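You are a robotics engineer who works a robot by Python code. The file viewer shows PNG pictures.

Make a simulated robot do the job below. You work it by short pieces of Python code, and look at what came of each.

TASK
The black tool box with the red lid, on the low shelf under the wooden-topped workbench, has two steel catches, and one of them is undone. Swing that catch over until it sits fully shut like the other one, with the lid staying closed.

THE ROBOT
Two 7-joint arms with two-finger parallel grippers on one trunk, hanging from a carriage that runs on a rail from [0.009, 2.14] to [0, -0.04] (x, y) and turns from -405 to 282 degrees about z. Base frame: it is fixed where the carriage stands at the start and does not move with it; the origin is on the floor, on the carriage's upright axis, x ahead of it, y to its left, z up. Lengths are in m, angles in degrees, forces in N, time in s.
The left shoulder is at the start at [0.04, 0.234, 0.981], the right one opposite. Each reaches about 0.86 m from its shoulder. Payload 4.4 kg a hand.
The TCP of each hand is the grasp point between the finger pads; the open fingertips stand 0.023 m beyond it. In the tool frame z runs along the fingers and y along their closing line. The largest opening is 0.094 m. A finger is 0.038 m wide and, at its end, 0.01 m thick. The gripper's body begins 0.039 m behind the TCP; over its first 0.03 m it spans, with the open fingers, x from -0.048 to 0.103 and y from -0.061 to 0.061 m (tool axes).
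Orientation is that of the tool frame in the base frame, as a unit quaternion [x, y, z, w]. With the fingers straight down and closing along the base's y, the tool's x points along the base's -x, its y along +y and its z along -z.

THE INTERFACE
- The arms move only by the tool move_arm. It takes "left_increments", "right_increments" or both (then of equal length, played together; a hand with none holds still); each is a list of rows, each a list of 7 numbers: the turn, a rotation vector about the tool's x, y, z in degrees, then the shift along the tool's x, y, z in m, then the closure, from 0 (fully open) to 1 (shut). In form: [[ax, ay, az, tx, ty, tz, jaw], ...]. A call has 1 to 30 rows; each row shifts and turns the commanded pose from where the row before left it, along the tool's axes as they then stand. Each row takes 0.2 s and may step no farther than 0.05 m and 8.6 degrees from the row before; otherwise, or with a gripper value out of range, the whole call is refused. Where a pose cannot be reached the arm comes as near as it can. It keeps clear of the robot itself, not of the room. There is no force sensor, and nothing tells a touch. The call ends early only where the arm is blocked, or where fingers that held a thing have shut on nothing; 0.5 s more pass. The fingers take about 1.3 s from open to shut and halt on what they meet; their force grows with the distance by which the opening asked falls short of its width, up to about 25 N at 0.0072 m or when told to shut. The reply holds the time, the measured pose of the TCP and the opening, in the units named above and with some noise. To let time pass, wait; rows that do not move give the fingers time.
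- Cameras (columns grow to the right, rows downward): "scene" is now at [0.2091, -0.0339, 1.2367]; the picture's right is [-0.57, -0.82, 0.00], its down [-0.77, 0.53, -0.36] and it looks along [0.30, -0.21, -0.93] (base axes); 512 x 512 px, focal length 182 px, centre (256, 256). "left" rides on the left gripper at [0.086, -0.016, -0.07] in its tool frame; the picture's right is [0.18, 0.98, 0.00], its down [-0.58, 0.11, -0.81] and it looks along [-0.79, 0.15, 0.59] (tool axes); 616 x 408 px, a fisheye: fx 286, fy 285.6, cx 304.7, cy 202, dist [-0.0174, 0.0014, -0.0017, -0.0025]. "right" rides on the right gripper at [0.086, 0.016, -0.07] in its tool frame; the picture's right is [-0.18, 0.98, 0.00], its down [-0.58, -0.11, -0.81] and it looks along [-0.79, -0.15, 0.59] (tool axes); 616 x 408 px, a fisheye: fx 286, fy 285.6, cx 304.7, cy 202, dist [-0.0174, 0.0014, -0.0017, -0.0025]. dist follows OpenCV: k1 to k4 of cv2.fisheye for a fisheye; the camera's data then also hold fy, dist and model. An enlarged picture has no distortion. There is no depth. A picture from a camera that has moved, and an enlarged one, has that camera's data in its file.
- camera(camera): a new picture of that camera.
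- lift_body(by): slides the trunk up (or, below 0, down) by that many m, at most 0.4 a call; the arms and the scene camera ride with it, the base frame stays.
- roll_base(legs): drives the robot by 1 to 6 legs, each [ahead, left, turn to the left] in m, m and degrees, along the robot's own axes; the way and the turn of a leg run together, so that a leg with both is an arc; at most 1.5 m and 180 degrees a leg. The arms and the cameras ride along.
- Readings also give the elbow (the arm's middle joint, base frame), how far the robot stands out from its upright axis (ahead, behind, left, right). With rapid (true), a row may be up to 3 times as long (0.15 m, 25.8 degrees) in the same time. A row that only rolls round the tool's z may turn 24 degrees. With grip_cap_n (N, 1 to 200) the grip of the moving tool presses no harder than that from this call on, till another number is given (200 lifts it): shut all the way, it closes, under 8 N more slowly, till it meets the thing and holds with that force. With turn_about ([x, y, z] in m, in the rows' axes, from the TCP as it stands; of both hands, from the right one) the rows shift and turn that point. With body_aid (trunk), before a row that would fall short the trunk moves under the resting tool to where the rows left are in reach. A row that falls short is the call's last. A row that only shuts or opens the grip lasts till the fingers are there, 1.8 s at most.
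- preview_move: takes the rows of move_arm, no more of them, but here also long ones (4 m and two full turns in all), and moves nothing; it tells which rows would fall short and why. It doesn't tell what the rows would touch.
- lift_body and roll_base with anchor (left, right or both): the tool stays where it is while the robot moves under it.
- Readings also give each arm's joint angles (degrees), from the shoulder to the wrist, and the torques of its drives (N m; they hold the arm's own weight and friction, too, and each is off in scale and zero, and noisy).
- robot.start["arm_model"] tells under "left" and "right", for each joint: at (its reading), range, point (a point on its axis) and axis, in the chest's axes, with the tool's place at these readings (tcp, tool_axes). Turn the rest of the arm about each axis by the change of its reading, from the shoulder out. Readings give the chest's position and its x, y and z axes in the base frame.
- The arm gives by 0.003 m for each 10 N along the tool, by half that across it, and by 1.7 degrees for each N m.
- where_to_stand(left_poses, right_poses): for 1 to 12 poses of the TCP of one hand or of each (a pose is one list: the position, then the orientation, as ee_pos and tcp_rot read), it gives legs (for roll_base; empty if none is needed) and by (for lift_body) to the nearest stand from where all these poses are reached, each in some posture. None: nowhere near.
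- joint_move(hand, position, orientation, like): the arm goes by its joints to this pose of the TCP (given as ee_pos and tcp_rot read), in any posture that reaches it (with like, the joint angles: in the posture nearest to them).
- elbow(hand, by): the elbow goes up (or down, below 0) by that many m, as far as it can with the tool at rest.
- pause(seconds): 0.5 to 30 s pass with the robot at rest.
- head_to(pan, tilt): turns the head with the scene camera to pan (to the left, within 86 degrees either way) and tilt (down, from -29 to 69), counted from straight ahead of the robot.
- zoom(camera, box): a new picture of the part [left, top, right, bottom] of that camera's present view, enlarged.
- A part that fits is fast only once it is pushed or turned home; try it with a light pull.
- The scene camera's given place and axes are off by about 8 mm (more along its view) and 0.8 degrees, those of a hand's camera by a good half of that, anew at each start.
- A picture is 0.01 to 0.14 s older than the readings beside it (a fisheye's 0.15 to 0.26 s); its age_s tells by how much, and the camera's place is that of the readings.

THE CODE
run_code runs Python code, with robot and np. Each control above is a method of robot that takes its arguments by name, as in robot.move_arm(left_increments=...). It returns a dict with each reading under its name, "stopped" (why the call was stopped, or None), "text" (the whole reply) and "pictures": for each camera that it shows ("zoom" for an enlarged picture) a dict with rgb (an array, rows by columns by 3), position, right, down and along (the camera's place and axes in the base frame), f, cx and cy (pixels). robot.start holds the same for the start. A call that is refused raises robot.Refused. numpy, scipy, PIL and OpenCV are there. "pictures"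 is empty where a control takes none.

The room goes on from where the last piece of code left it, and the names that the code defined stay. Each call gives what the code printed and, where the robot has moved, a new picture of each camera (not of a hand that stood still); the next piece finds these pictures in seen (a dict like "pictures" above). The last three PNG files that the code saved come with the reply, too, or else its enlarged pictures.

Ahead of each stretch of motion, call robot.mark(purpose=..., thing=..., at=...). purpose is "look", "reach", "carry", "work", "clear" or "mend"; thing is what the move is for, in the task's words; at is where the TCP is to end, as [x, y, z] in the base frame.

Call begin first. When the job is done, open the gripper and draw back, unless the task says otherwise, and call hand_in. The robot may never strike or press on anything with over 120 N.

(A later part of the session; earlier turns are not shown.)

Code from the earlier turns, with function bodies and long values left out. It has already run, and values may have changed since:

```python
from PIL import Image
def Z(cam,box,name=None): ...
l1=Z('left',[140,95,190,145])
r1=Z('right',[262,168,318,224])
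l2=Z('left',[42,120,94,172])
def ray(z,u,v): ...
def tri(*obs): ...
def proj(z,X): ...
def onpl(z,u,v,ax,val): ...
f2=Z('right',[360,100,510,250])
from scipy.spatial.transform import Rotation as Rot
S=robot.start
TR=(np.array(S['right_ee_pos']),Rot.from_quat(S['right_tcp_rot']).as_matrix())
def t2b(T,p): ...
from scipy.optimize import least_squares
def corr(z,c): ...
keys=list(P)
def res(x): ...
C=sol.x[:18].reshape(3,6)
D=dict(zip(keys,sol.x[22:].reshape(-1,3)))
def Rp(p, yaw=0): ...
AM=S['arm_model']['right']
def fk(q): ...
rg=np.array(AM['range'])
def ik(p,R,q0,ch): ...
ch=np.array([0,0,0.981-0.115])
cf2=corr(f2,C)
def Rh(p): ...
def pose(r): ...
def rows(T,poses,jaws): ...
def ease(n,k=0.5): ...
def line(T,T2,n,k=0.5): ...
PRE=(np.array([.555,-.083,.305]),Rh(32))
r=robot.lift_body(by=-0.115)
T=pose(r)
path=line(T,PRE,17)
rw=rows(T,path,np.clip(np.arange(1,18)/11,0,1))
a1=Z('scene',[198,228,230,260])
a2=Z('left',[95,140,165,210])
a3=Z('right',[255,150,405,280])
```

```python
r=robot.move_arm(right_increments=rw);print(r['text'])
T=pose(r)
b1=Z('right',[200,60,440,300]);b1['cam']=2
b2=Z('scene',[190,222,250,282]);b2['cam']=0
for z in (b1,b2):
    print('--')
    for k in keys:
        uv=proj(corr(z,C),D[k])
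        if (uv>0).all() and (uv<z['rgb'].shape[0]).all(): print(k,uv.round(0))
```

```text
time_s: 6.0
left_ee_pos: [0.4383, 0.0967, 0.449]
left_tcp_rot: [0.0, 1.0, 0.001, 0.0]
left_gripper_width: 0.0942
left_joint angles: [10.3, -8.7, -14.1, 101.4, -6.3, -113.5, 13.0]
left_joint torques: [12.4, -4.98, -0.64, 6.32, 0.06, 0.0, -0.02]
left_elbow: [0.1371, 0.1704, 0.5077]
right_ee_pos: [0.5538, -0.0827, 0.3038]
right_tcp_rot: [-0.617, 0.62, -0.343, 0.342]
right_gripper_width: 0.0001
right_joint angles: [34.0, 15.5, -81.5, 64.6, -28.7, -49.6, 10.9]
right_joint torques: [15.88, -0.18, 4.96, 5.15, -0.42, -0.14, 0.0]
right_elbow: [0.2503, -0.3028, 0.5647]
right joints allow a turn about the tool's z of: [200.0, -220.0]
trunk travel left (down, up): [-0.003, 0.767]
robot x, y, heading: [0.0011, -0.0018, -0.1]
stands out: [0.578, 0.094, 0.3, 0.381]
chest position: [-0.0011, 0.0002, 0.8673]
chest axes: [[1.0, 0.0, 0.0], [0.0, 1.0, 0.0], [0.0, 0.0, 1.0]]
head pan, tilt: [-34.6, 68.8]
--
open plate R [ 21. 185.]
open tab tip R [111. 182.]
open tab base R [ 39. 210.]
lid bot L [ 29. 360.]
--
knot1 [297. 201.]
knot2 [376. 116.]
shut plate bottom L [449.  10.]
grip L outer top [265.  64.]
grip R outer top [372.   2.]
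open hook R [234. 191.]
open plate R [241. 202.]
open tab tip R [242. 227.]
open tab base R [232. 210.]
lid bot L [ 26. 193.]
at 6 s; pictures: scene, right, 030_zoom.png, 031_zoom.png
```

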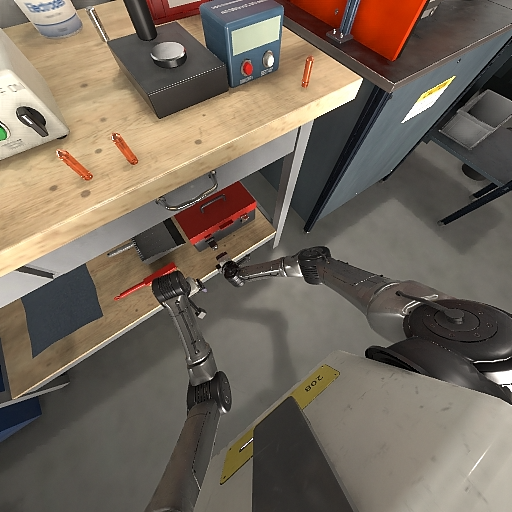

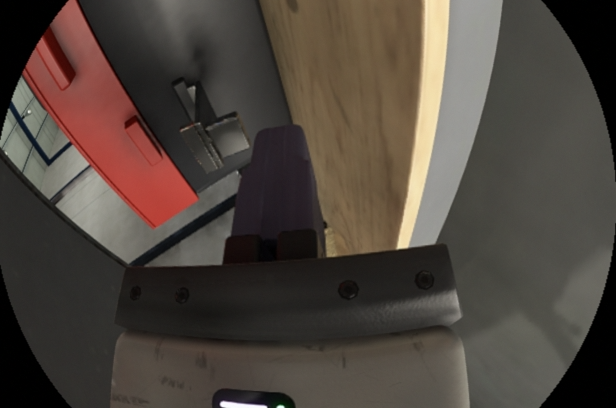

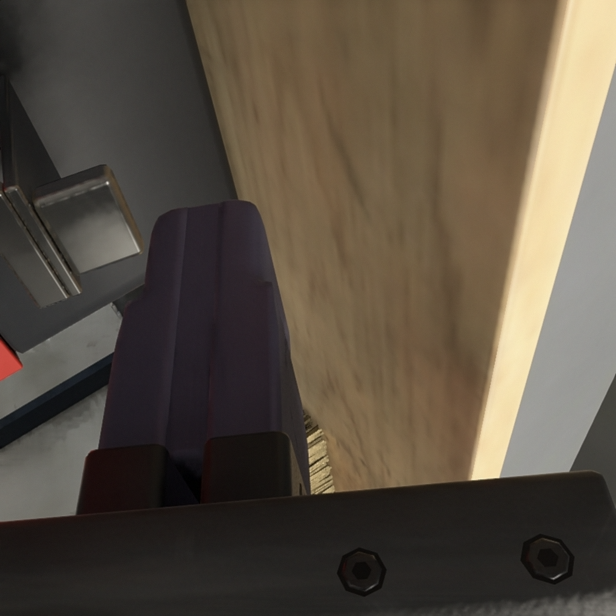

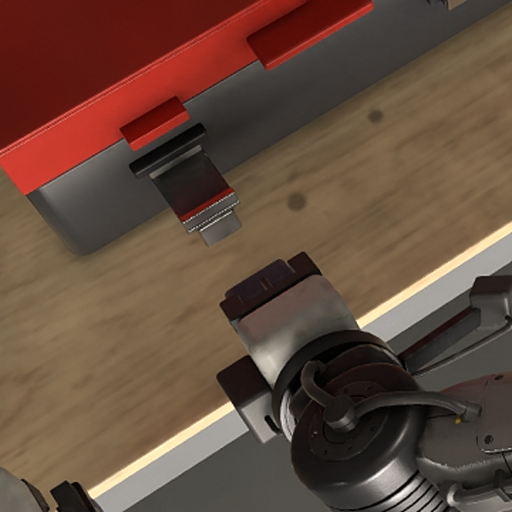

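```python
b3=Z('right',[115,55,275,215]);b3['cam']=2
for k in keys:
    uv=proj(corr(b3,C),D[k])
    if (uv>0).all() and (uv<616).all(): print(k,uv.round(0))
def bright(z,name,g=0.6):
    Image.fromarray((255*(z['rgb']/255.)**g).astype(np.uint8)).save(name)
b4=Z('right',[160,70,220,130]);b4['cam']=2
bright(b3,'b3.png');bright(b4,'b4.png')
```

```text
open hook R [333. 347.]
open plate R [395. 322.]
open tab tip R [507. 319.]
open tab base R [417. 354.]
lid bot L [404. 541.]
at 6 s; pictures: b3.png, b4.png
```

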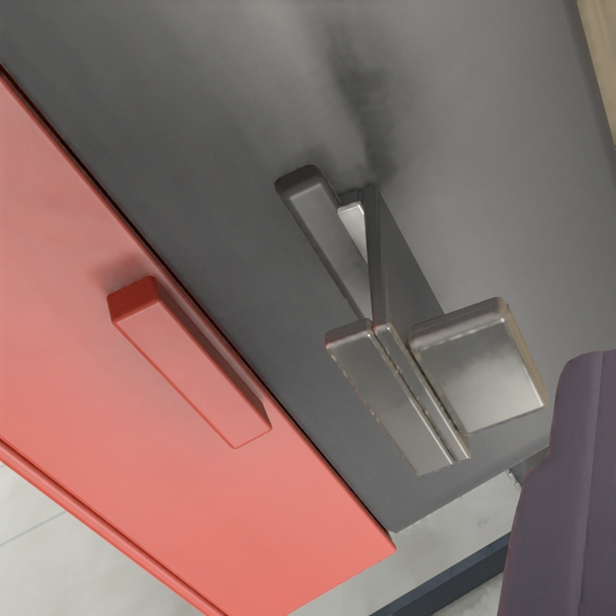

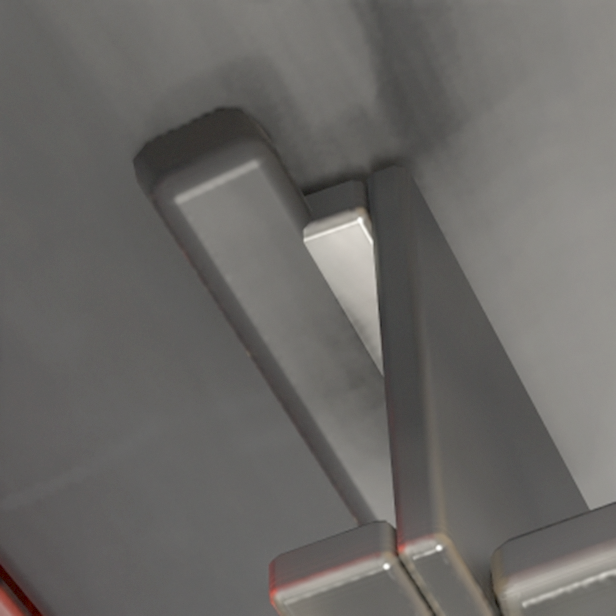

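```python
cb3=corr(b3,C);cb4=corr(b4,C);ca1=corr(a1,C);cl1=corr(l1,C);cr1=corr(r1,C);cl2=corr(l2,C)
Q={'hook R':[(cb3,326,348),(ca1,312,264)],'hook L':[(cb3,418,478),(ca1,214,321)],
'plate R':[(cb3,391,326),(ca1,322,285)],'plate L':[(cb3,471,458),(ca1,229,342)],
'tab tip R':[(cb3,506,316),(ca1,326,330)],'tab tip L':[(cb3,548,406),(ca1,264,367)],
'plate root inner R':[(cb4,368,175),(ca1,250,186)],
'knuckle R':[(cb4,305,240),(ca1,248,180)],
'keeper top outer R':[(cb3,110,322),(ca1,220,110)],'keeper bot outer R':[(cb3,160,302),(ca1,228,126)],'keeper bot outer L':[(cb3,272,430),(ca1,123,187)],
'keeper root top R':[(cb3,107,297),(ca1,206,85)],
'bar R':[(cb4,175,200),(ca1,260,150)]}
for k,o in Q.items(): print(k,*tri(*o))
yR=tri(*Q['plate R'])[0][1]
for nm,z,u,v in (('root outer',cb4,410,165),('root inner',cb4,368,175),('knuckle a',cb4,305,240),('knuckle b',cb4,372,218),('knuckle c',cb4,303,194),('knuckle d',cb4,360,180),('tip outer',cb4,447,540)):
    print(nm,onpl(z,u,v,1,yR))
print('tab tip inner',onpl(cb3,501,297,1,yR+.006))
print('shut keeper bot outer L',tri((cr1,388,335),(cl2,386,346)))
print('shut knuckle',[onpl(cl2,u,v,1,-.2668) for u,v in ((459,257),(463,266),(471,277),(459,290),(450,277),(338,372),(371,392),(366,401))])
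```

```text
hook R [ 0.6144 -0.0989  0.3297] [0.0003 0.0003]
hook L [ 0.615  -0.0654  0.33  ] [0.0003 0.0003]
plate R [ 0.6121 -0.0985  0.3188] [0.0002 0.0002]
plate L [ 0.6119 -0.0659  0.319 ] [0.0001 0.0001]
tab tip R [ 0.6072 -0.0931  0.301 ] [0.0002 0.0002]
tab tip L [ 0.6075 -0.0711  0.3009] [0.0001 0.0001]
plate root inner R [ 0.6599 -0.0994  0.3078] [0.0012 0.0012]
knuckle R [ 0.6579 -0.0988  0.3148] [0.0005 0.0005]
keeper top outer R [ 0.6562 -0.1     0.3622] [0.0005 0.0005]
keeper bot outer R [ 0.6556 -0.0998  0.3527] [0.0002 0.0002]
keeper bot outer L [ 0.656  -0.0646  0.3529] [0.0004 0.0004]
keeper root top R [ 0.666  -0.1006  0.3616] [0.0002 0.0002]
bar R [ 0.6603 -0.1054  0.3217] [0.0006 0.0006]
root outer [ 0.6637 -0.0985  0.3047]
root inner [ 0.6654 -0.0985  0.3078]
knuckle a [ 0.6599 -0.0985  0.3149]
knuckle b [ 0.6583 -0.0985  0.3097]
knuckle c [ 0.6675 -0.0985  0.3129]
knuckle d [ 0.6652 -0.0985  0.3086]
tip outer [ 0.6125 -0.0985  0.3187]
tab tip inner [ 0.6144 -0.0925  0.2992]
shut keeper bot outer L (array([ 0.6537, -0.2649,  0.3526]), array([0.0006, 0.0006]))
shut knuckle [array([ 0.6517, -0.2668,  0.3128]), array([ 0.6544, -0.2668,  0.3136]), array([ 0.6584, -0.2668,  0.3137]), array([ 0.6586, -0.2668,  0.3199]), array([ 0.654 , -0.2668,  0.3196]), array([ 0.651 , -0.2668,  0.3665]), array([ 0.6612, -0.2668,  0.3634]), array([ 0.662 , -0.2668,  0.3664])]
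at 6 s; pictures: none, as the robot has not moved
```

```python
H=np.array([.6633,-.0822,.3162])
def cp(th,x,z):
    t=np.radians(th);return H+np.array([x*np.cos(t)-z*np.sin(t),0,x*np.sin(t)+z*np.cos(t)])
def arc(th):
    p=np.interp(th,[0,75],[45,32]);R=Rh(p);zz=R[:,2];n=-R[:,1]
    A=cp(th,-.030,.0498);B=cp(th,-.030,.0425)
    pos=n*(min(n@A,n@B)-.0098)+zz*(zz@B-.012);pos[1]=H[1]
    return pos,R
print(-Rh(32)[:,1])
p0=T[0];p1=arc(82)[0];p2=arc(75)[0]
pin=[((1-s)**2*p0+2*s*(1-s)*p1+s*s*p2,Rh(32)) for s in (.08,.22,.4,.6,.8,1)]
parc=[arc(t) for t in (70,63,55,47,39,31,24,20)]
for p,R in pin+parc: print(p,'bar low',p+R@[0,.061,-.039],'A in tool',(R.T@(cp(75,-.03,.0498)-p))[1:])
rw=rows(T,pin+parc,1)
pv=robot.preview_move(right_increments=rw)['text'];print(pv)
assert 'every row is in reach' in pv
robot.mark(purpose='work',thing='the undone steel catch of the tool box',at=[float(a) for a in arc(0)[0]])
r=robot.move_arm(right_increments=rw);print(r['text']);T=pose(r)
c1=Z('right',[130,60,330,260]);c1['cam']=2
for th in (20,):
    for nm,x,z,y in (('A',-.03,.0498,-.0931),('B',-.03,.0425,-.0931),('plate top',-.0113,.05,-.0987),('root',-.0113,-.003,-.0987)):
        X=cp(th,x,z);X[1]=y;print(nm,proj(corr(c1,C),X))
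K={k:tri(*Q[k])[0] for k in Q if 'keeper' in k or 'bar' in k}
for k in K: print(k,proj(corr(c1,C),K[k]))
bright(c1,'c1.png')
```

```text
[ 0.5299 -0.      0.848 ]
[ 0.5609 -0.0826  0.3014] bar low [ 0.4955 -0.0826  0.2703] A in tool [-0.0236  0.0401]
[ 0.5718 -0.0825  0.2979] bar low [ 0.5064 -0.0825  0.2668] A in tool [-0.0207  0.029 ]
[ 0.5831 -0.0824  0.2947] bar low [ 0.5177 -0.0824  0.2636] A in tool [-0.0175  0.0178]
[ 0.5919 -0.0823  0.2928] bar low [ 0.5265 -0.0823  0.2618] A in tool [-0.0144  0.0093]
[ 0.5969 -0.0822  0.2927] bar low [ 0.5315 -0.0822  0.2617] A in tool [-0.0118  0.005 ]
[ 0.598  -0.0822  0.2945] bar low [ 0.5326 -0.0822  0.2634] A in tool [-0.0098  0.005 ]
[ 0.5968 -0.0822  0.2995] bar low [ 0.531  -0.0822  0.2694] A in tool [-0.0063  0.0086]
[ 0.5959 -0.0822  0.3066] bar low [ 0.5294 -0.0822  0.278 ] A in tool [-0.0011  0.0132]
[ 0.5958 -0.0822  0.3149] bar low [ 0.5286 -0.0822  0.2879] A in tool [0.0053 0.0181]
[ 0.5963 -0.0822  0.3226] bar low [ 0.5285 -0.0822  0.2972] A in tool [0.0113 0.0224]
[ 0.5977 -0.0822  0.3301] bar low [ 0.5294 -0.0822  0.3063] A in tool [0.0175 0.0262]
[ 0.6002 -0.0822  0.3373] bar low [ 0.5313 -0.0822  0.3152] A in tool [0.024  0.0293]
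[ 0.6031 -0.0822  0.3433] bar low [ 0.5337 -0.0822  0.3226] A in tool [0.0298 0.0315]
[ 0.6051 -0.0822  0.3465] bar low [ 0.5355 -0.0822  0.3267] A in tool [0.0332 0.0325]
every row is in reach
time_s: 9.1
left_ee_pos: [0.4382, 0.0967, 0.449]
left_tcp_rot: [0.0, 1.0, 0.001, 0.0]
left_gripper_width: 0.0942
left_joint angles: [10.3, -8.7, -14.1, 101.4, -6.3, -113.5, 13.0]
left_joint torques: [12.34, -4.73, -0.75, 6.4, 0.03, -0.01, -0.03]
left_elbow: [0.1371, 0.1704, 0.5077]
right_ee_pos: [0.605, -0.0812, 0.3468]
right_tcp_rot: [0.646, -0.644, 0.289, -0.29]
right_gripper_width: 0.0001
right_joint angles: [42.0, 15.4, -79.9, 64.8, -4.7, -48.5, -6.8]
right_joint torques: [19.05, -0.36, 5.86, 4.54, -0.37, 0.06, -0.02]
right_elbow: [0.2921, -0.3057, 0.5968]
right joints allow a turn about the tool's z of: [180.0, -220.0]
trunk travel left (down, up): [-0.003, 0.767]
robot x, y, heading: [0.0011, -0.0018, -0.1]
stands out: [0.629, 0.094, 0.3, 0.382]
chest position: [-0.0012, 0.0002, 0.8673]
chest axes: [[1.0, 0.0, 0.0], [0.0, 1.0, 0.0], [0.0, 0.0, 1.0]]
head pan, tilt: [-34.6, 68.8]
A [414.2045 376.2609]
B [438.8253 343.4177]
plate top [309.1286 326.0315]
root [475.3913 137.7547]
keeper top outer R [234.8841 278.07  ]
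keeper bot outer R [282.5342 250.5473]
keeper bot outer L [359.9528 379.7655]
keeper root top R [212.8521 252.1232]
bar R [395.2156 126.4413]
at 9 s; pictures: scene, right, c1.png
```

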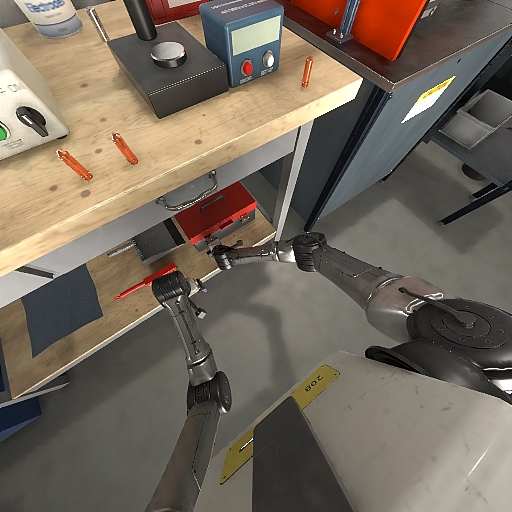

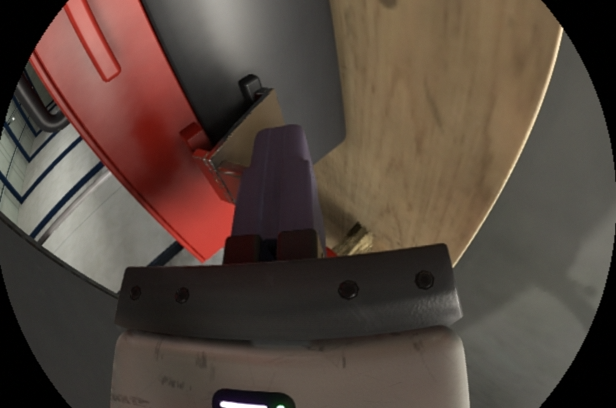

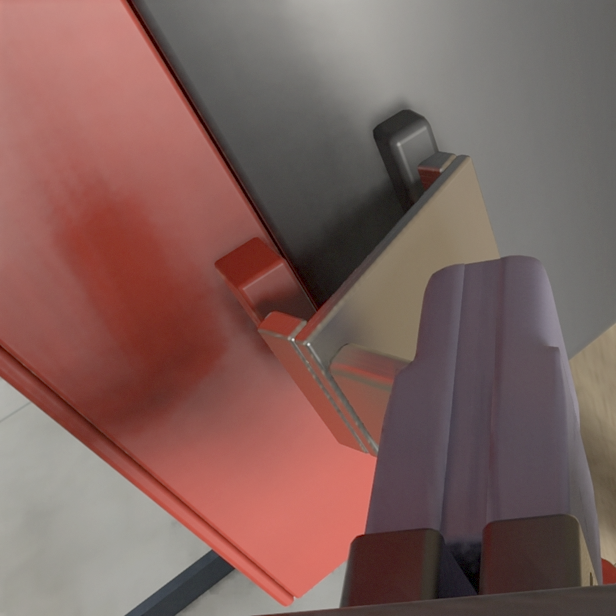

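```python
rw=rows(T,[arc(t) for t in (16,11,6,2,-1,-2)],1)
r=robot.move_arm(right_increments=rw);print(r['text']);T=pose(r);print('cmd',arc(-2)[0])
c2=Z('right',[130,60,330,260]);c2['cam']=2
for th in (0,):
    for nm,x,z,y in (('A',-.03,.0498,-.0931),('B',-.03,.0425,-.0931),('plate top',-.0113,.05,-.0987),('root',-.0113,-.003,-.0987)):
        X=cp(th,x,z);X[1]=y;print(nm,proj(corr(c2,C),X))
for k in K: print(k,proj(corr(c2,C),K[k]))
bright(c2,'c2.png')
```

```text
time_s: 10.6
left_ee_pos: [0.4373, 0.0972, 0.4487]
left_tcp_rot: [0.0, 1.0, 0.001, 0.0]
left_gripper_width: 0.0942
left_joint angles: [10.3, -8.7, -14.1, 101.4, -6.3, -113.5, 13.0]
left_joint torques: [12.35, -4.86, -0.84, 6.53, 0.03, -0.05, -0.03]
left_elbow: [0.1371, 0.1704, 0.5077]
right_ee_pos: [0.6178, -0.0826, 0.3602]
right_tcp_rot: [0.655, -0.651, 0.271, -0.27]
right_gripper_width: 0.0001
right_joint angles: [45.5, 15.4, -81.4, 64.3, 3.6, -49.1, -10.9]
right_joint torques: [21.58, -0.89, 6.91, 4.55, -0.52, 0.2, 0.0]
right_elbow: [0.3092, -0.3026, 0.6085]
right joints allow a turn about the tool's z of: [180.0, -210.0]
trunk travel left (down, up): [-0.003, 0.767]
robot x, y, heading: [0.0011, -0.0018, -0.1]
stands out: [0.641, 0.094, 0.3, 0.381]
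chest position: [-0.0005, 0.0005, 0.8676]
chest axes: [[1.0, 0.0, -0.0005], [0.0, 1.0, 0.0], [0.0005, 0.0, 1.0]]
head pan, tilt: [-34.6, 68.8]
cmd [ 0.6194 -0.0822  0.3613]
A [403.0972 399.2854]
B [436.5971 371.3214]
plate top [324.6684 328.3099]
root [542.1934 163.8549]
keeper top outer R [326.6698 298.8581]
keeper bot outer R [371.3575 269.6221]
keeper bot outer L [431.8883 396.3777]
keeper root top R [298.3673 273.5975]
bar R [473.3387 142.5744]
at 11 s; pictures: scene, right, c2.png
```

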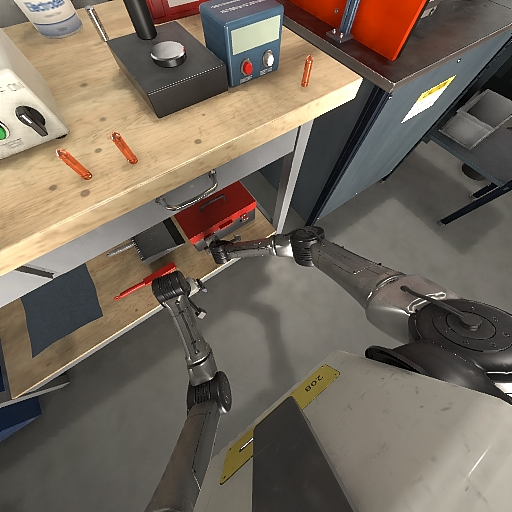

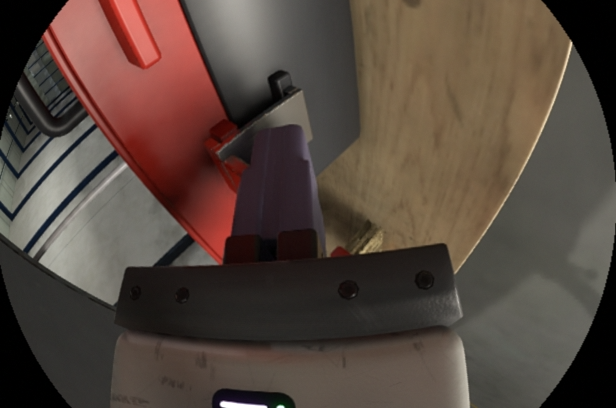

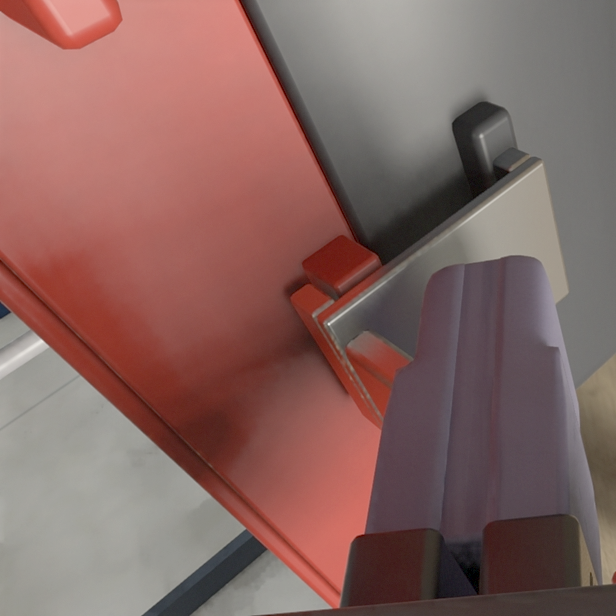

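```python
c3=Z('right',[195,60,320,185]);c3['cam']=2
bright(c3,'c3.png')
cc=corr(c2,C)
a=onpl(cc,328,325,1,-.0987);b=onpl(cc,543,161,1,-.0987);print(a,b,np.degrees(np.arctan2(b[0]-a[0],a[2]-b[2])))
print('hook end',onpl(cc,290,296,1,-.0987),'keeper root',onpl(cc,303,263,1,-.1),onpl(cc,344,235,1,-.1),onpl(cc,378,255,1,-.1))
cc=corr(c1,C)
a=onpl(cc,308,344,1,-.0987);b=onpl(cc,470,157,1,-.0987);print(a,b,np.degrees(np.arctan2(b[0]-a[0],a[2]-b[2])))
print('keeper root',onpl(cc,215,263,1,-.1),onpl(cc,258,237,1,-.1),onpl(cc,284,260,1,-.1))
d1=Z('left',[0,140,150,260]);d1['cam']=1;bright(d1,'d1.png',.8)
d2=Z('scene',[170,175,270,275]);d2['cam']=0;bright(d2,'d2.png',.8)
for k in ('lid top R','lid top L','lid bot R'): print(k,proj(corr(d2,C),D[k]))
```

```text
[ 0.6522 -0.0987  0.3654] [ 0.6526 -0.0987  0.3124] 0.40573959287945993
hook end [ 0.6649 -0.0987  0.3653] keeper root [ 0.6688 -0.1     0.3591] [ 0.6685 -0.1     0.3497] [ 0.6576 -0.1     0.3496]
[ 0.6321 -0.0987  0.3616] [ 0.6494 -0.0987  0.3143] 20.140050277745072
keeper root [ 0.6637 -0.1     0.3626] [ 0.6633 -0.1     0.3538] [ 0.6527 -0.1     0.3539]
lid top R [440.9842 136.2286]
lid top L [ 98.5975 331.6003]
lid bot R [440.5194 166.3777]
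at 11 s; pictures: c3.png, d1.png, d2.png
```

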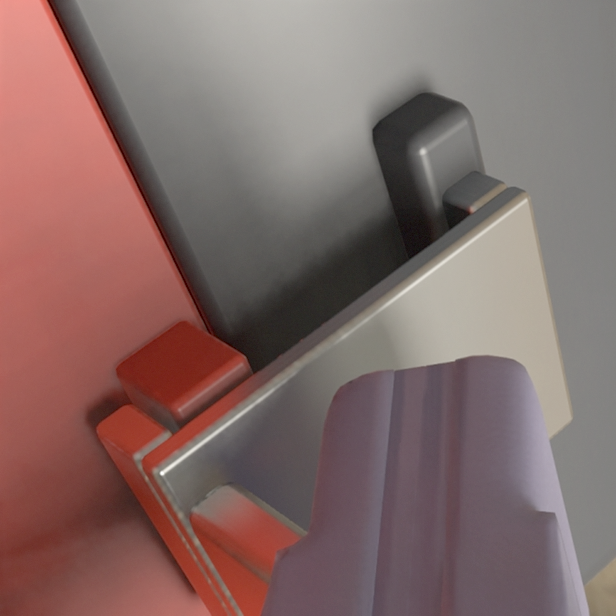

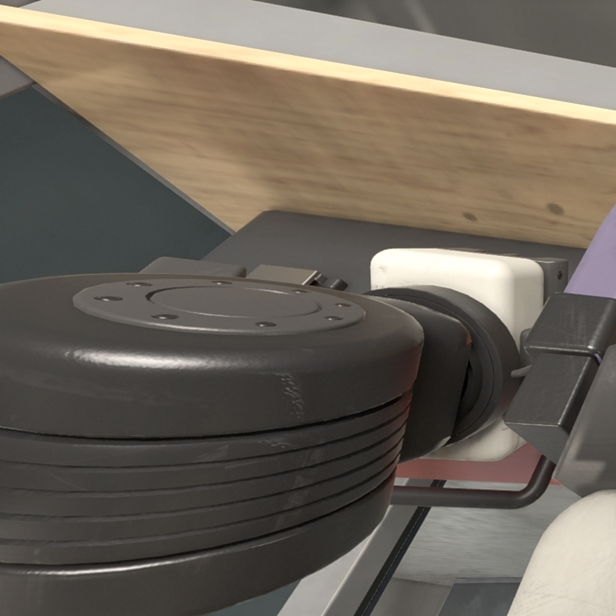

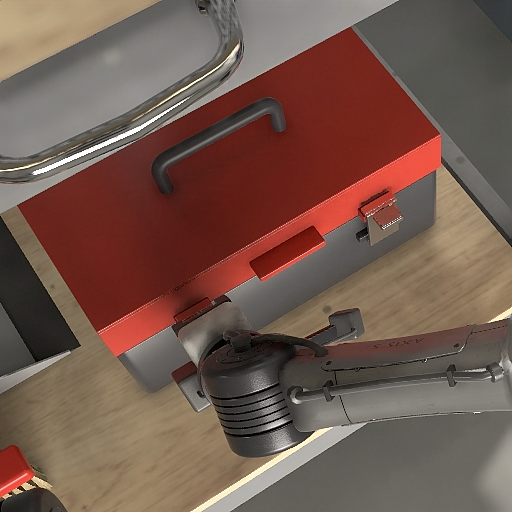

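```python
cc=corr(c3,C)
a=onpl(cc,161,474,1,-.0987);b=onpl(cc,526,196,1,-.0987);print('this',a,b,np.degrees(np.arctan2(b[0]-a[0],a[2]-b[2])))
for y in (-.1,-.1005,-.101): print(y,'keeper outer',onpl(cc,177,414,1,y),onpl(cc,247,365,1,y),'root',onpl(cc,117,367,1,y))
print('hook end',onpl(cc,97,428,1,-.0987))
# other catch, same edges, seen from the left camera at the start
a=onpl(cl2,338,372,1,-.2668);b=onpl(cl2,457,257,1,-.2668);print('other',a,b,np.degrees(np.arctan2(b[0]-a[0],a[2]-b[2])))
for y in (-.2655,-.265,-.2645): print(y,'keeper outer',onpl(cl2,366,372,1,y),onpl(cl2,386,348,1,y),'root',onpl(cl2,392,399,1,y))
print('hook end',onpl(cl2,366,401,1,-.2668))
```

```text
this [ 0.6523 -0.0987  0.3652] [ 0.6527 -0.0987  0.3128] 0.3639579194552333
-0.1 keeper outer [ 0.6567 -0.1     0.3595] [ 0.6563 -0.1     0.3505] root [ 0.6692 -0.1     0.359 ]
-0.1005 keeper outer [ 0.656  -0.1005  0.3597] [ 0.6556 -0.1005  0.3508] root [ 0.6684 -0.1005  0.3592]
-0.101 keeper outer [ 0.6553 -0.101   0.3599] [ 0.6549 -0.101   0.3511] root [ 0.6676 -0.101   0.3594]
hook end [ 0.6645 -0.0987  0.3654]
other [ 0.651  -0.2668  0.3665] [ 0.6513 -0.2668  0.3133] 0.3141204114109251
-0.2655 keeper outer [ 0.6552 -0.2655  0.3614] [ 0.6544 -0.2655  0.3519] root [ 0.6657 -0.2655  0.3611]
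-0.265 keeper outer [ 0.6548 -0.265   0.3618] [ 0.654  -0.265   0.3523] root [ 0.6652 -0.265   0.3615]
-0.2645 keeper outer [ 0.6543 -0.2645  0.3622] [ 0.6535 -0.2645  0.3528] root [ 0.6648 -0.2645  0.3619]
hook end [ 0.662  -0.2668  0.3664]
at 11 s; pictures: none, as the robot has not moved
```

```python
p0=T[0];p2=np.array([.47,-.13,.39]);p1=p0+np.array([-.08,0,-.012])
ss=ease(10,.7)
path=[((1-s)**2*p0+2*s*(1-s)*p1+s*s*p2,T[1]) for s in ss]
rw=rows(T,path,[1,1,1,1,.83,.66,.5,.33,.16,0])
pv=robot.preview_move(right_increments=rw)['text'];print(pv);assert 'every row is in reach' in pv
robot.mark(purpose='clear',thing='the steel catch of the tool box',at=[float(a) for a in p2])
r=robot.move_arm(right_increments=rw);print(r['text']);T=pose(r)
e1=Z('scene',[180,190,265,275]);e1['cam']=0
e2=Z('right',[150,0,400,200]);e2['cam']=2
e3=Z('left',[0,140,190,290]);e3['cam']=1
for z in (e1,e2,e3):
    print('--')
    for nm,x,zz,y in (('A',-.03,.0498,-.0931),('plate top',-.0113,.05,-.0987),('root',-.0113,-.003,-.0987)):
        X=cp(0,x,zz);X[1]=y;print(nm,proj(corr(z,C),X))
```

```text
every row is in reach
time_s: 13.1
left_ee_pos: [0.4369, 0.0976, 0.4481]
left_tcp_rot: [0.0, 1.0, 0.001, 0.0]
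left_gripper_width: 0.0942
left_joint angles: [10.4, -8.7, -14.1, 101.5, -6.3, -113.6, 13.0]
left_joint torques: [12.22, -4.54, -0.83, 6.41, 0.0, -0.02, -0.02]
left_elbow: [0.1352, 0.17, 0.5089]
right_ee_pos: [0.471, -0.1309, 0.3904]
right_tcp_rot: [0.654, -0.651, 0.271, -0.272]
right_gripper_width: 0.0935
right_joint angles: [35.6, 34.1, -82.5, 102.0, -5.8, -67.1, -4.3]
right_joint torques: [14.49, 2.37, 6.07, 5.38, -0.47, 0.12, 0.05]
right_elbow: [0.2367, -0.4199, 0.5994]
right joints allow a turn about the tool's z of: [210.0, -220.0]
trunk travel left (down, up): [-0.003, 0.767]
robot x, y, heading: [0.0011, -0.0018, -0.1]
stands out: [0.527, 0.094, 0.3, 0.489]
chest position: [-0.0009, -0.0002, 0.8658]
chest axes: [[1.0, 0.0, 0.0], [0.0, 1.0, 0.0], [0.0, 0.0, 1.0]]
head pan, tilt: [-34.6, 68.8]
--
A [197.4117 292.7499]
plate top [191.3636 271.1254]
root [205.7757 301.2653]
--
A [185.8201 403.0887]
plate top [159.7708 380.2344]
root [247.9362 323.1245]
--
A [330.3276 116.668 ]
plate top [331.6639 124.1893]
root [348.9301  91.0367]
at 13 s; pictures: scene, right, 047_zoom.png, 048_zoom.png, 049_zoom.png
```

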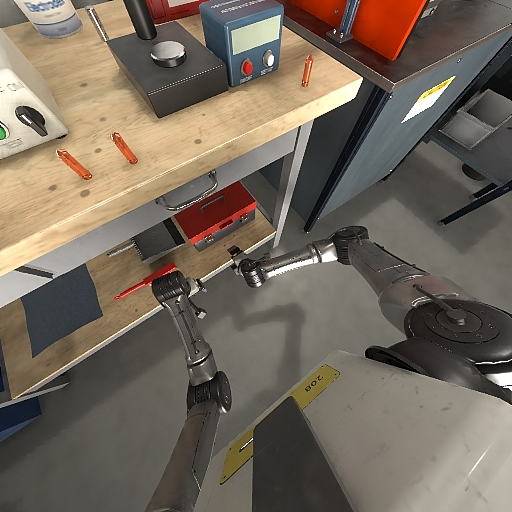

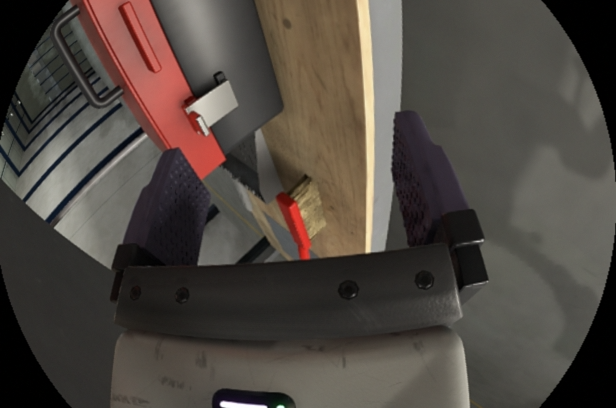

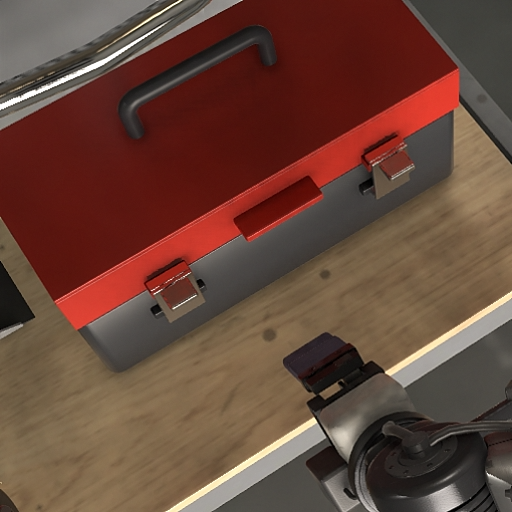

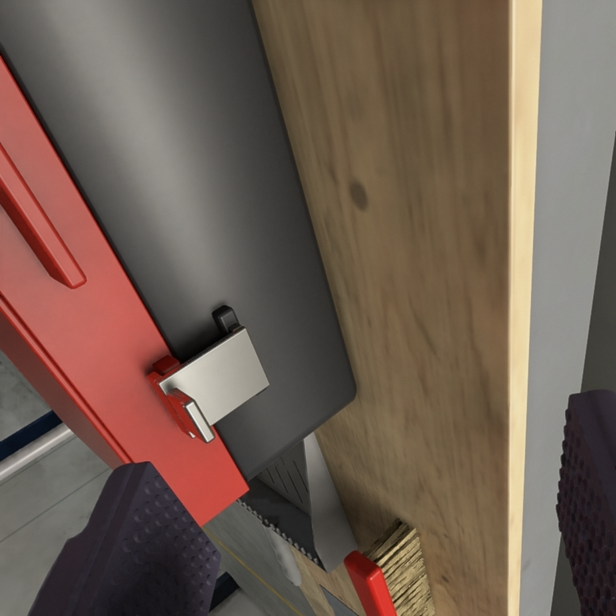

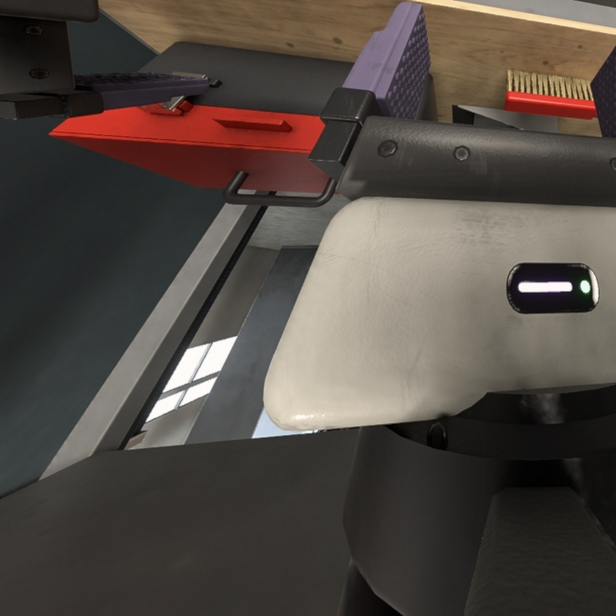

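Request:
hand_in()

```text
Handed in.
```

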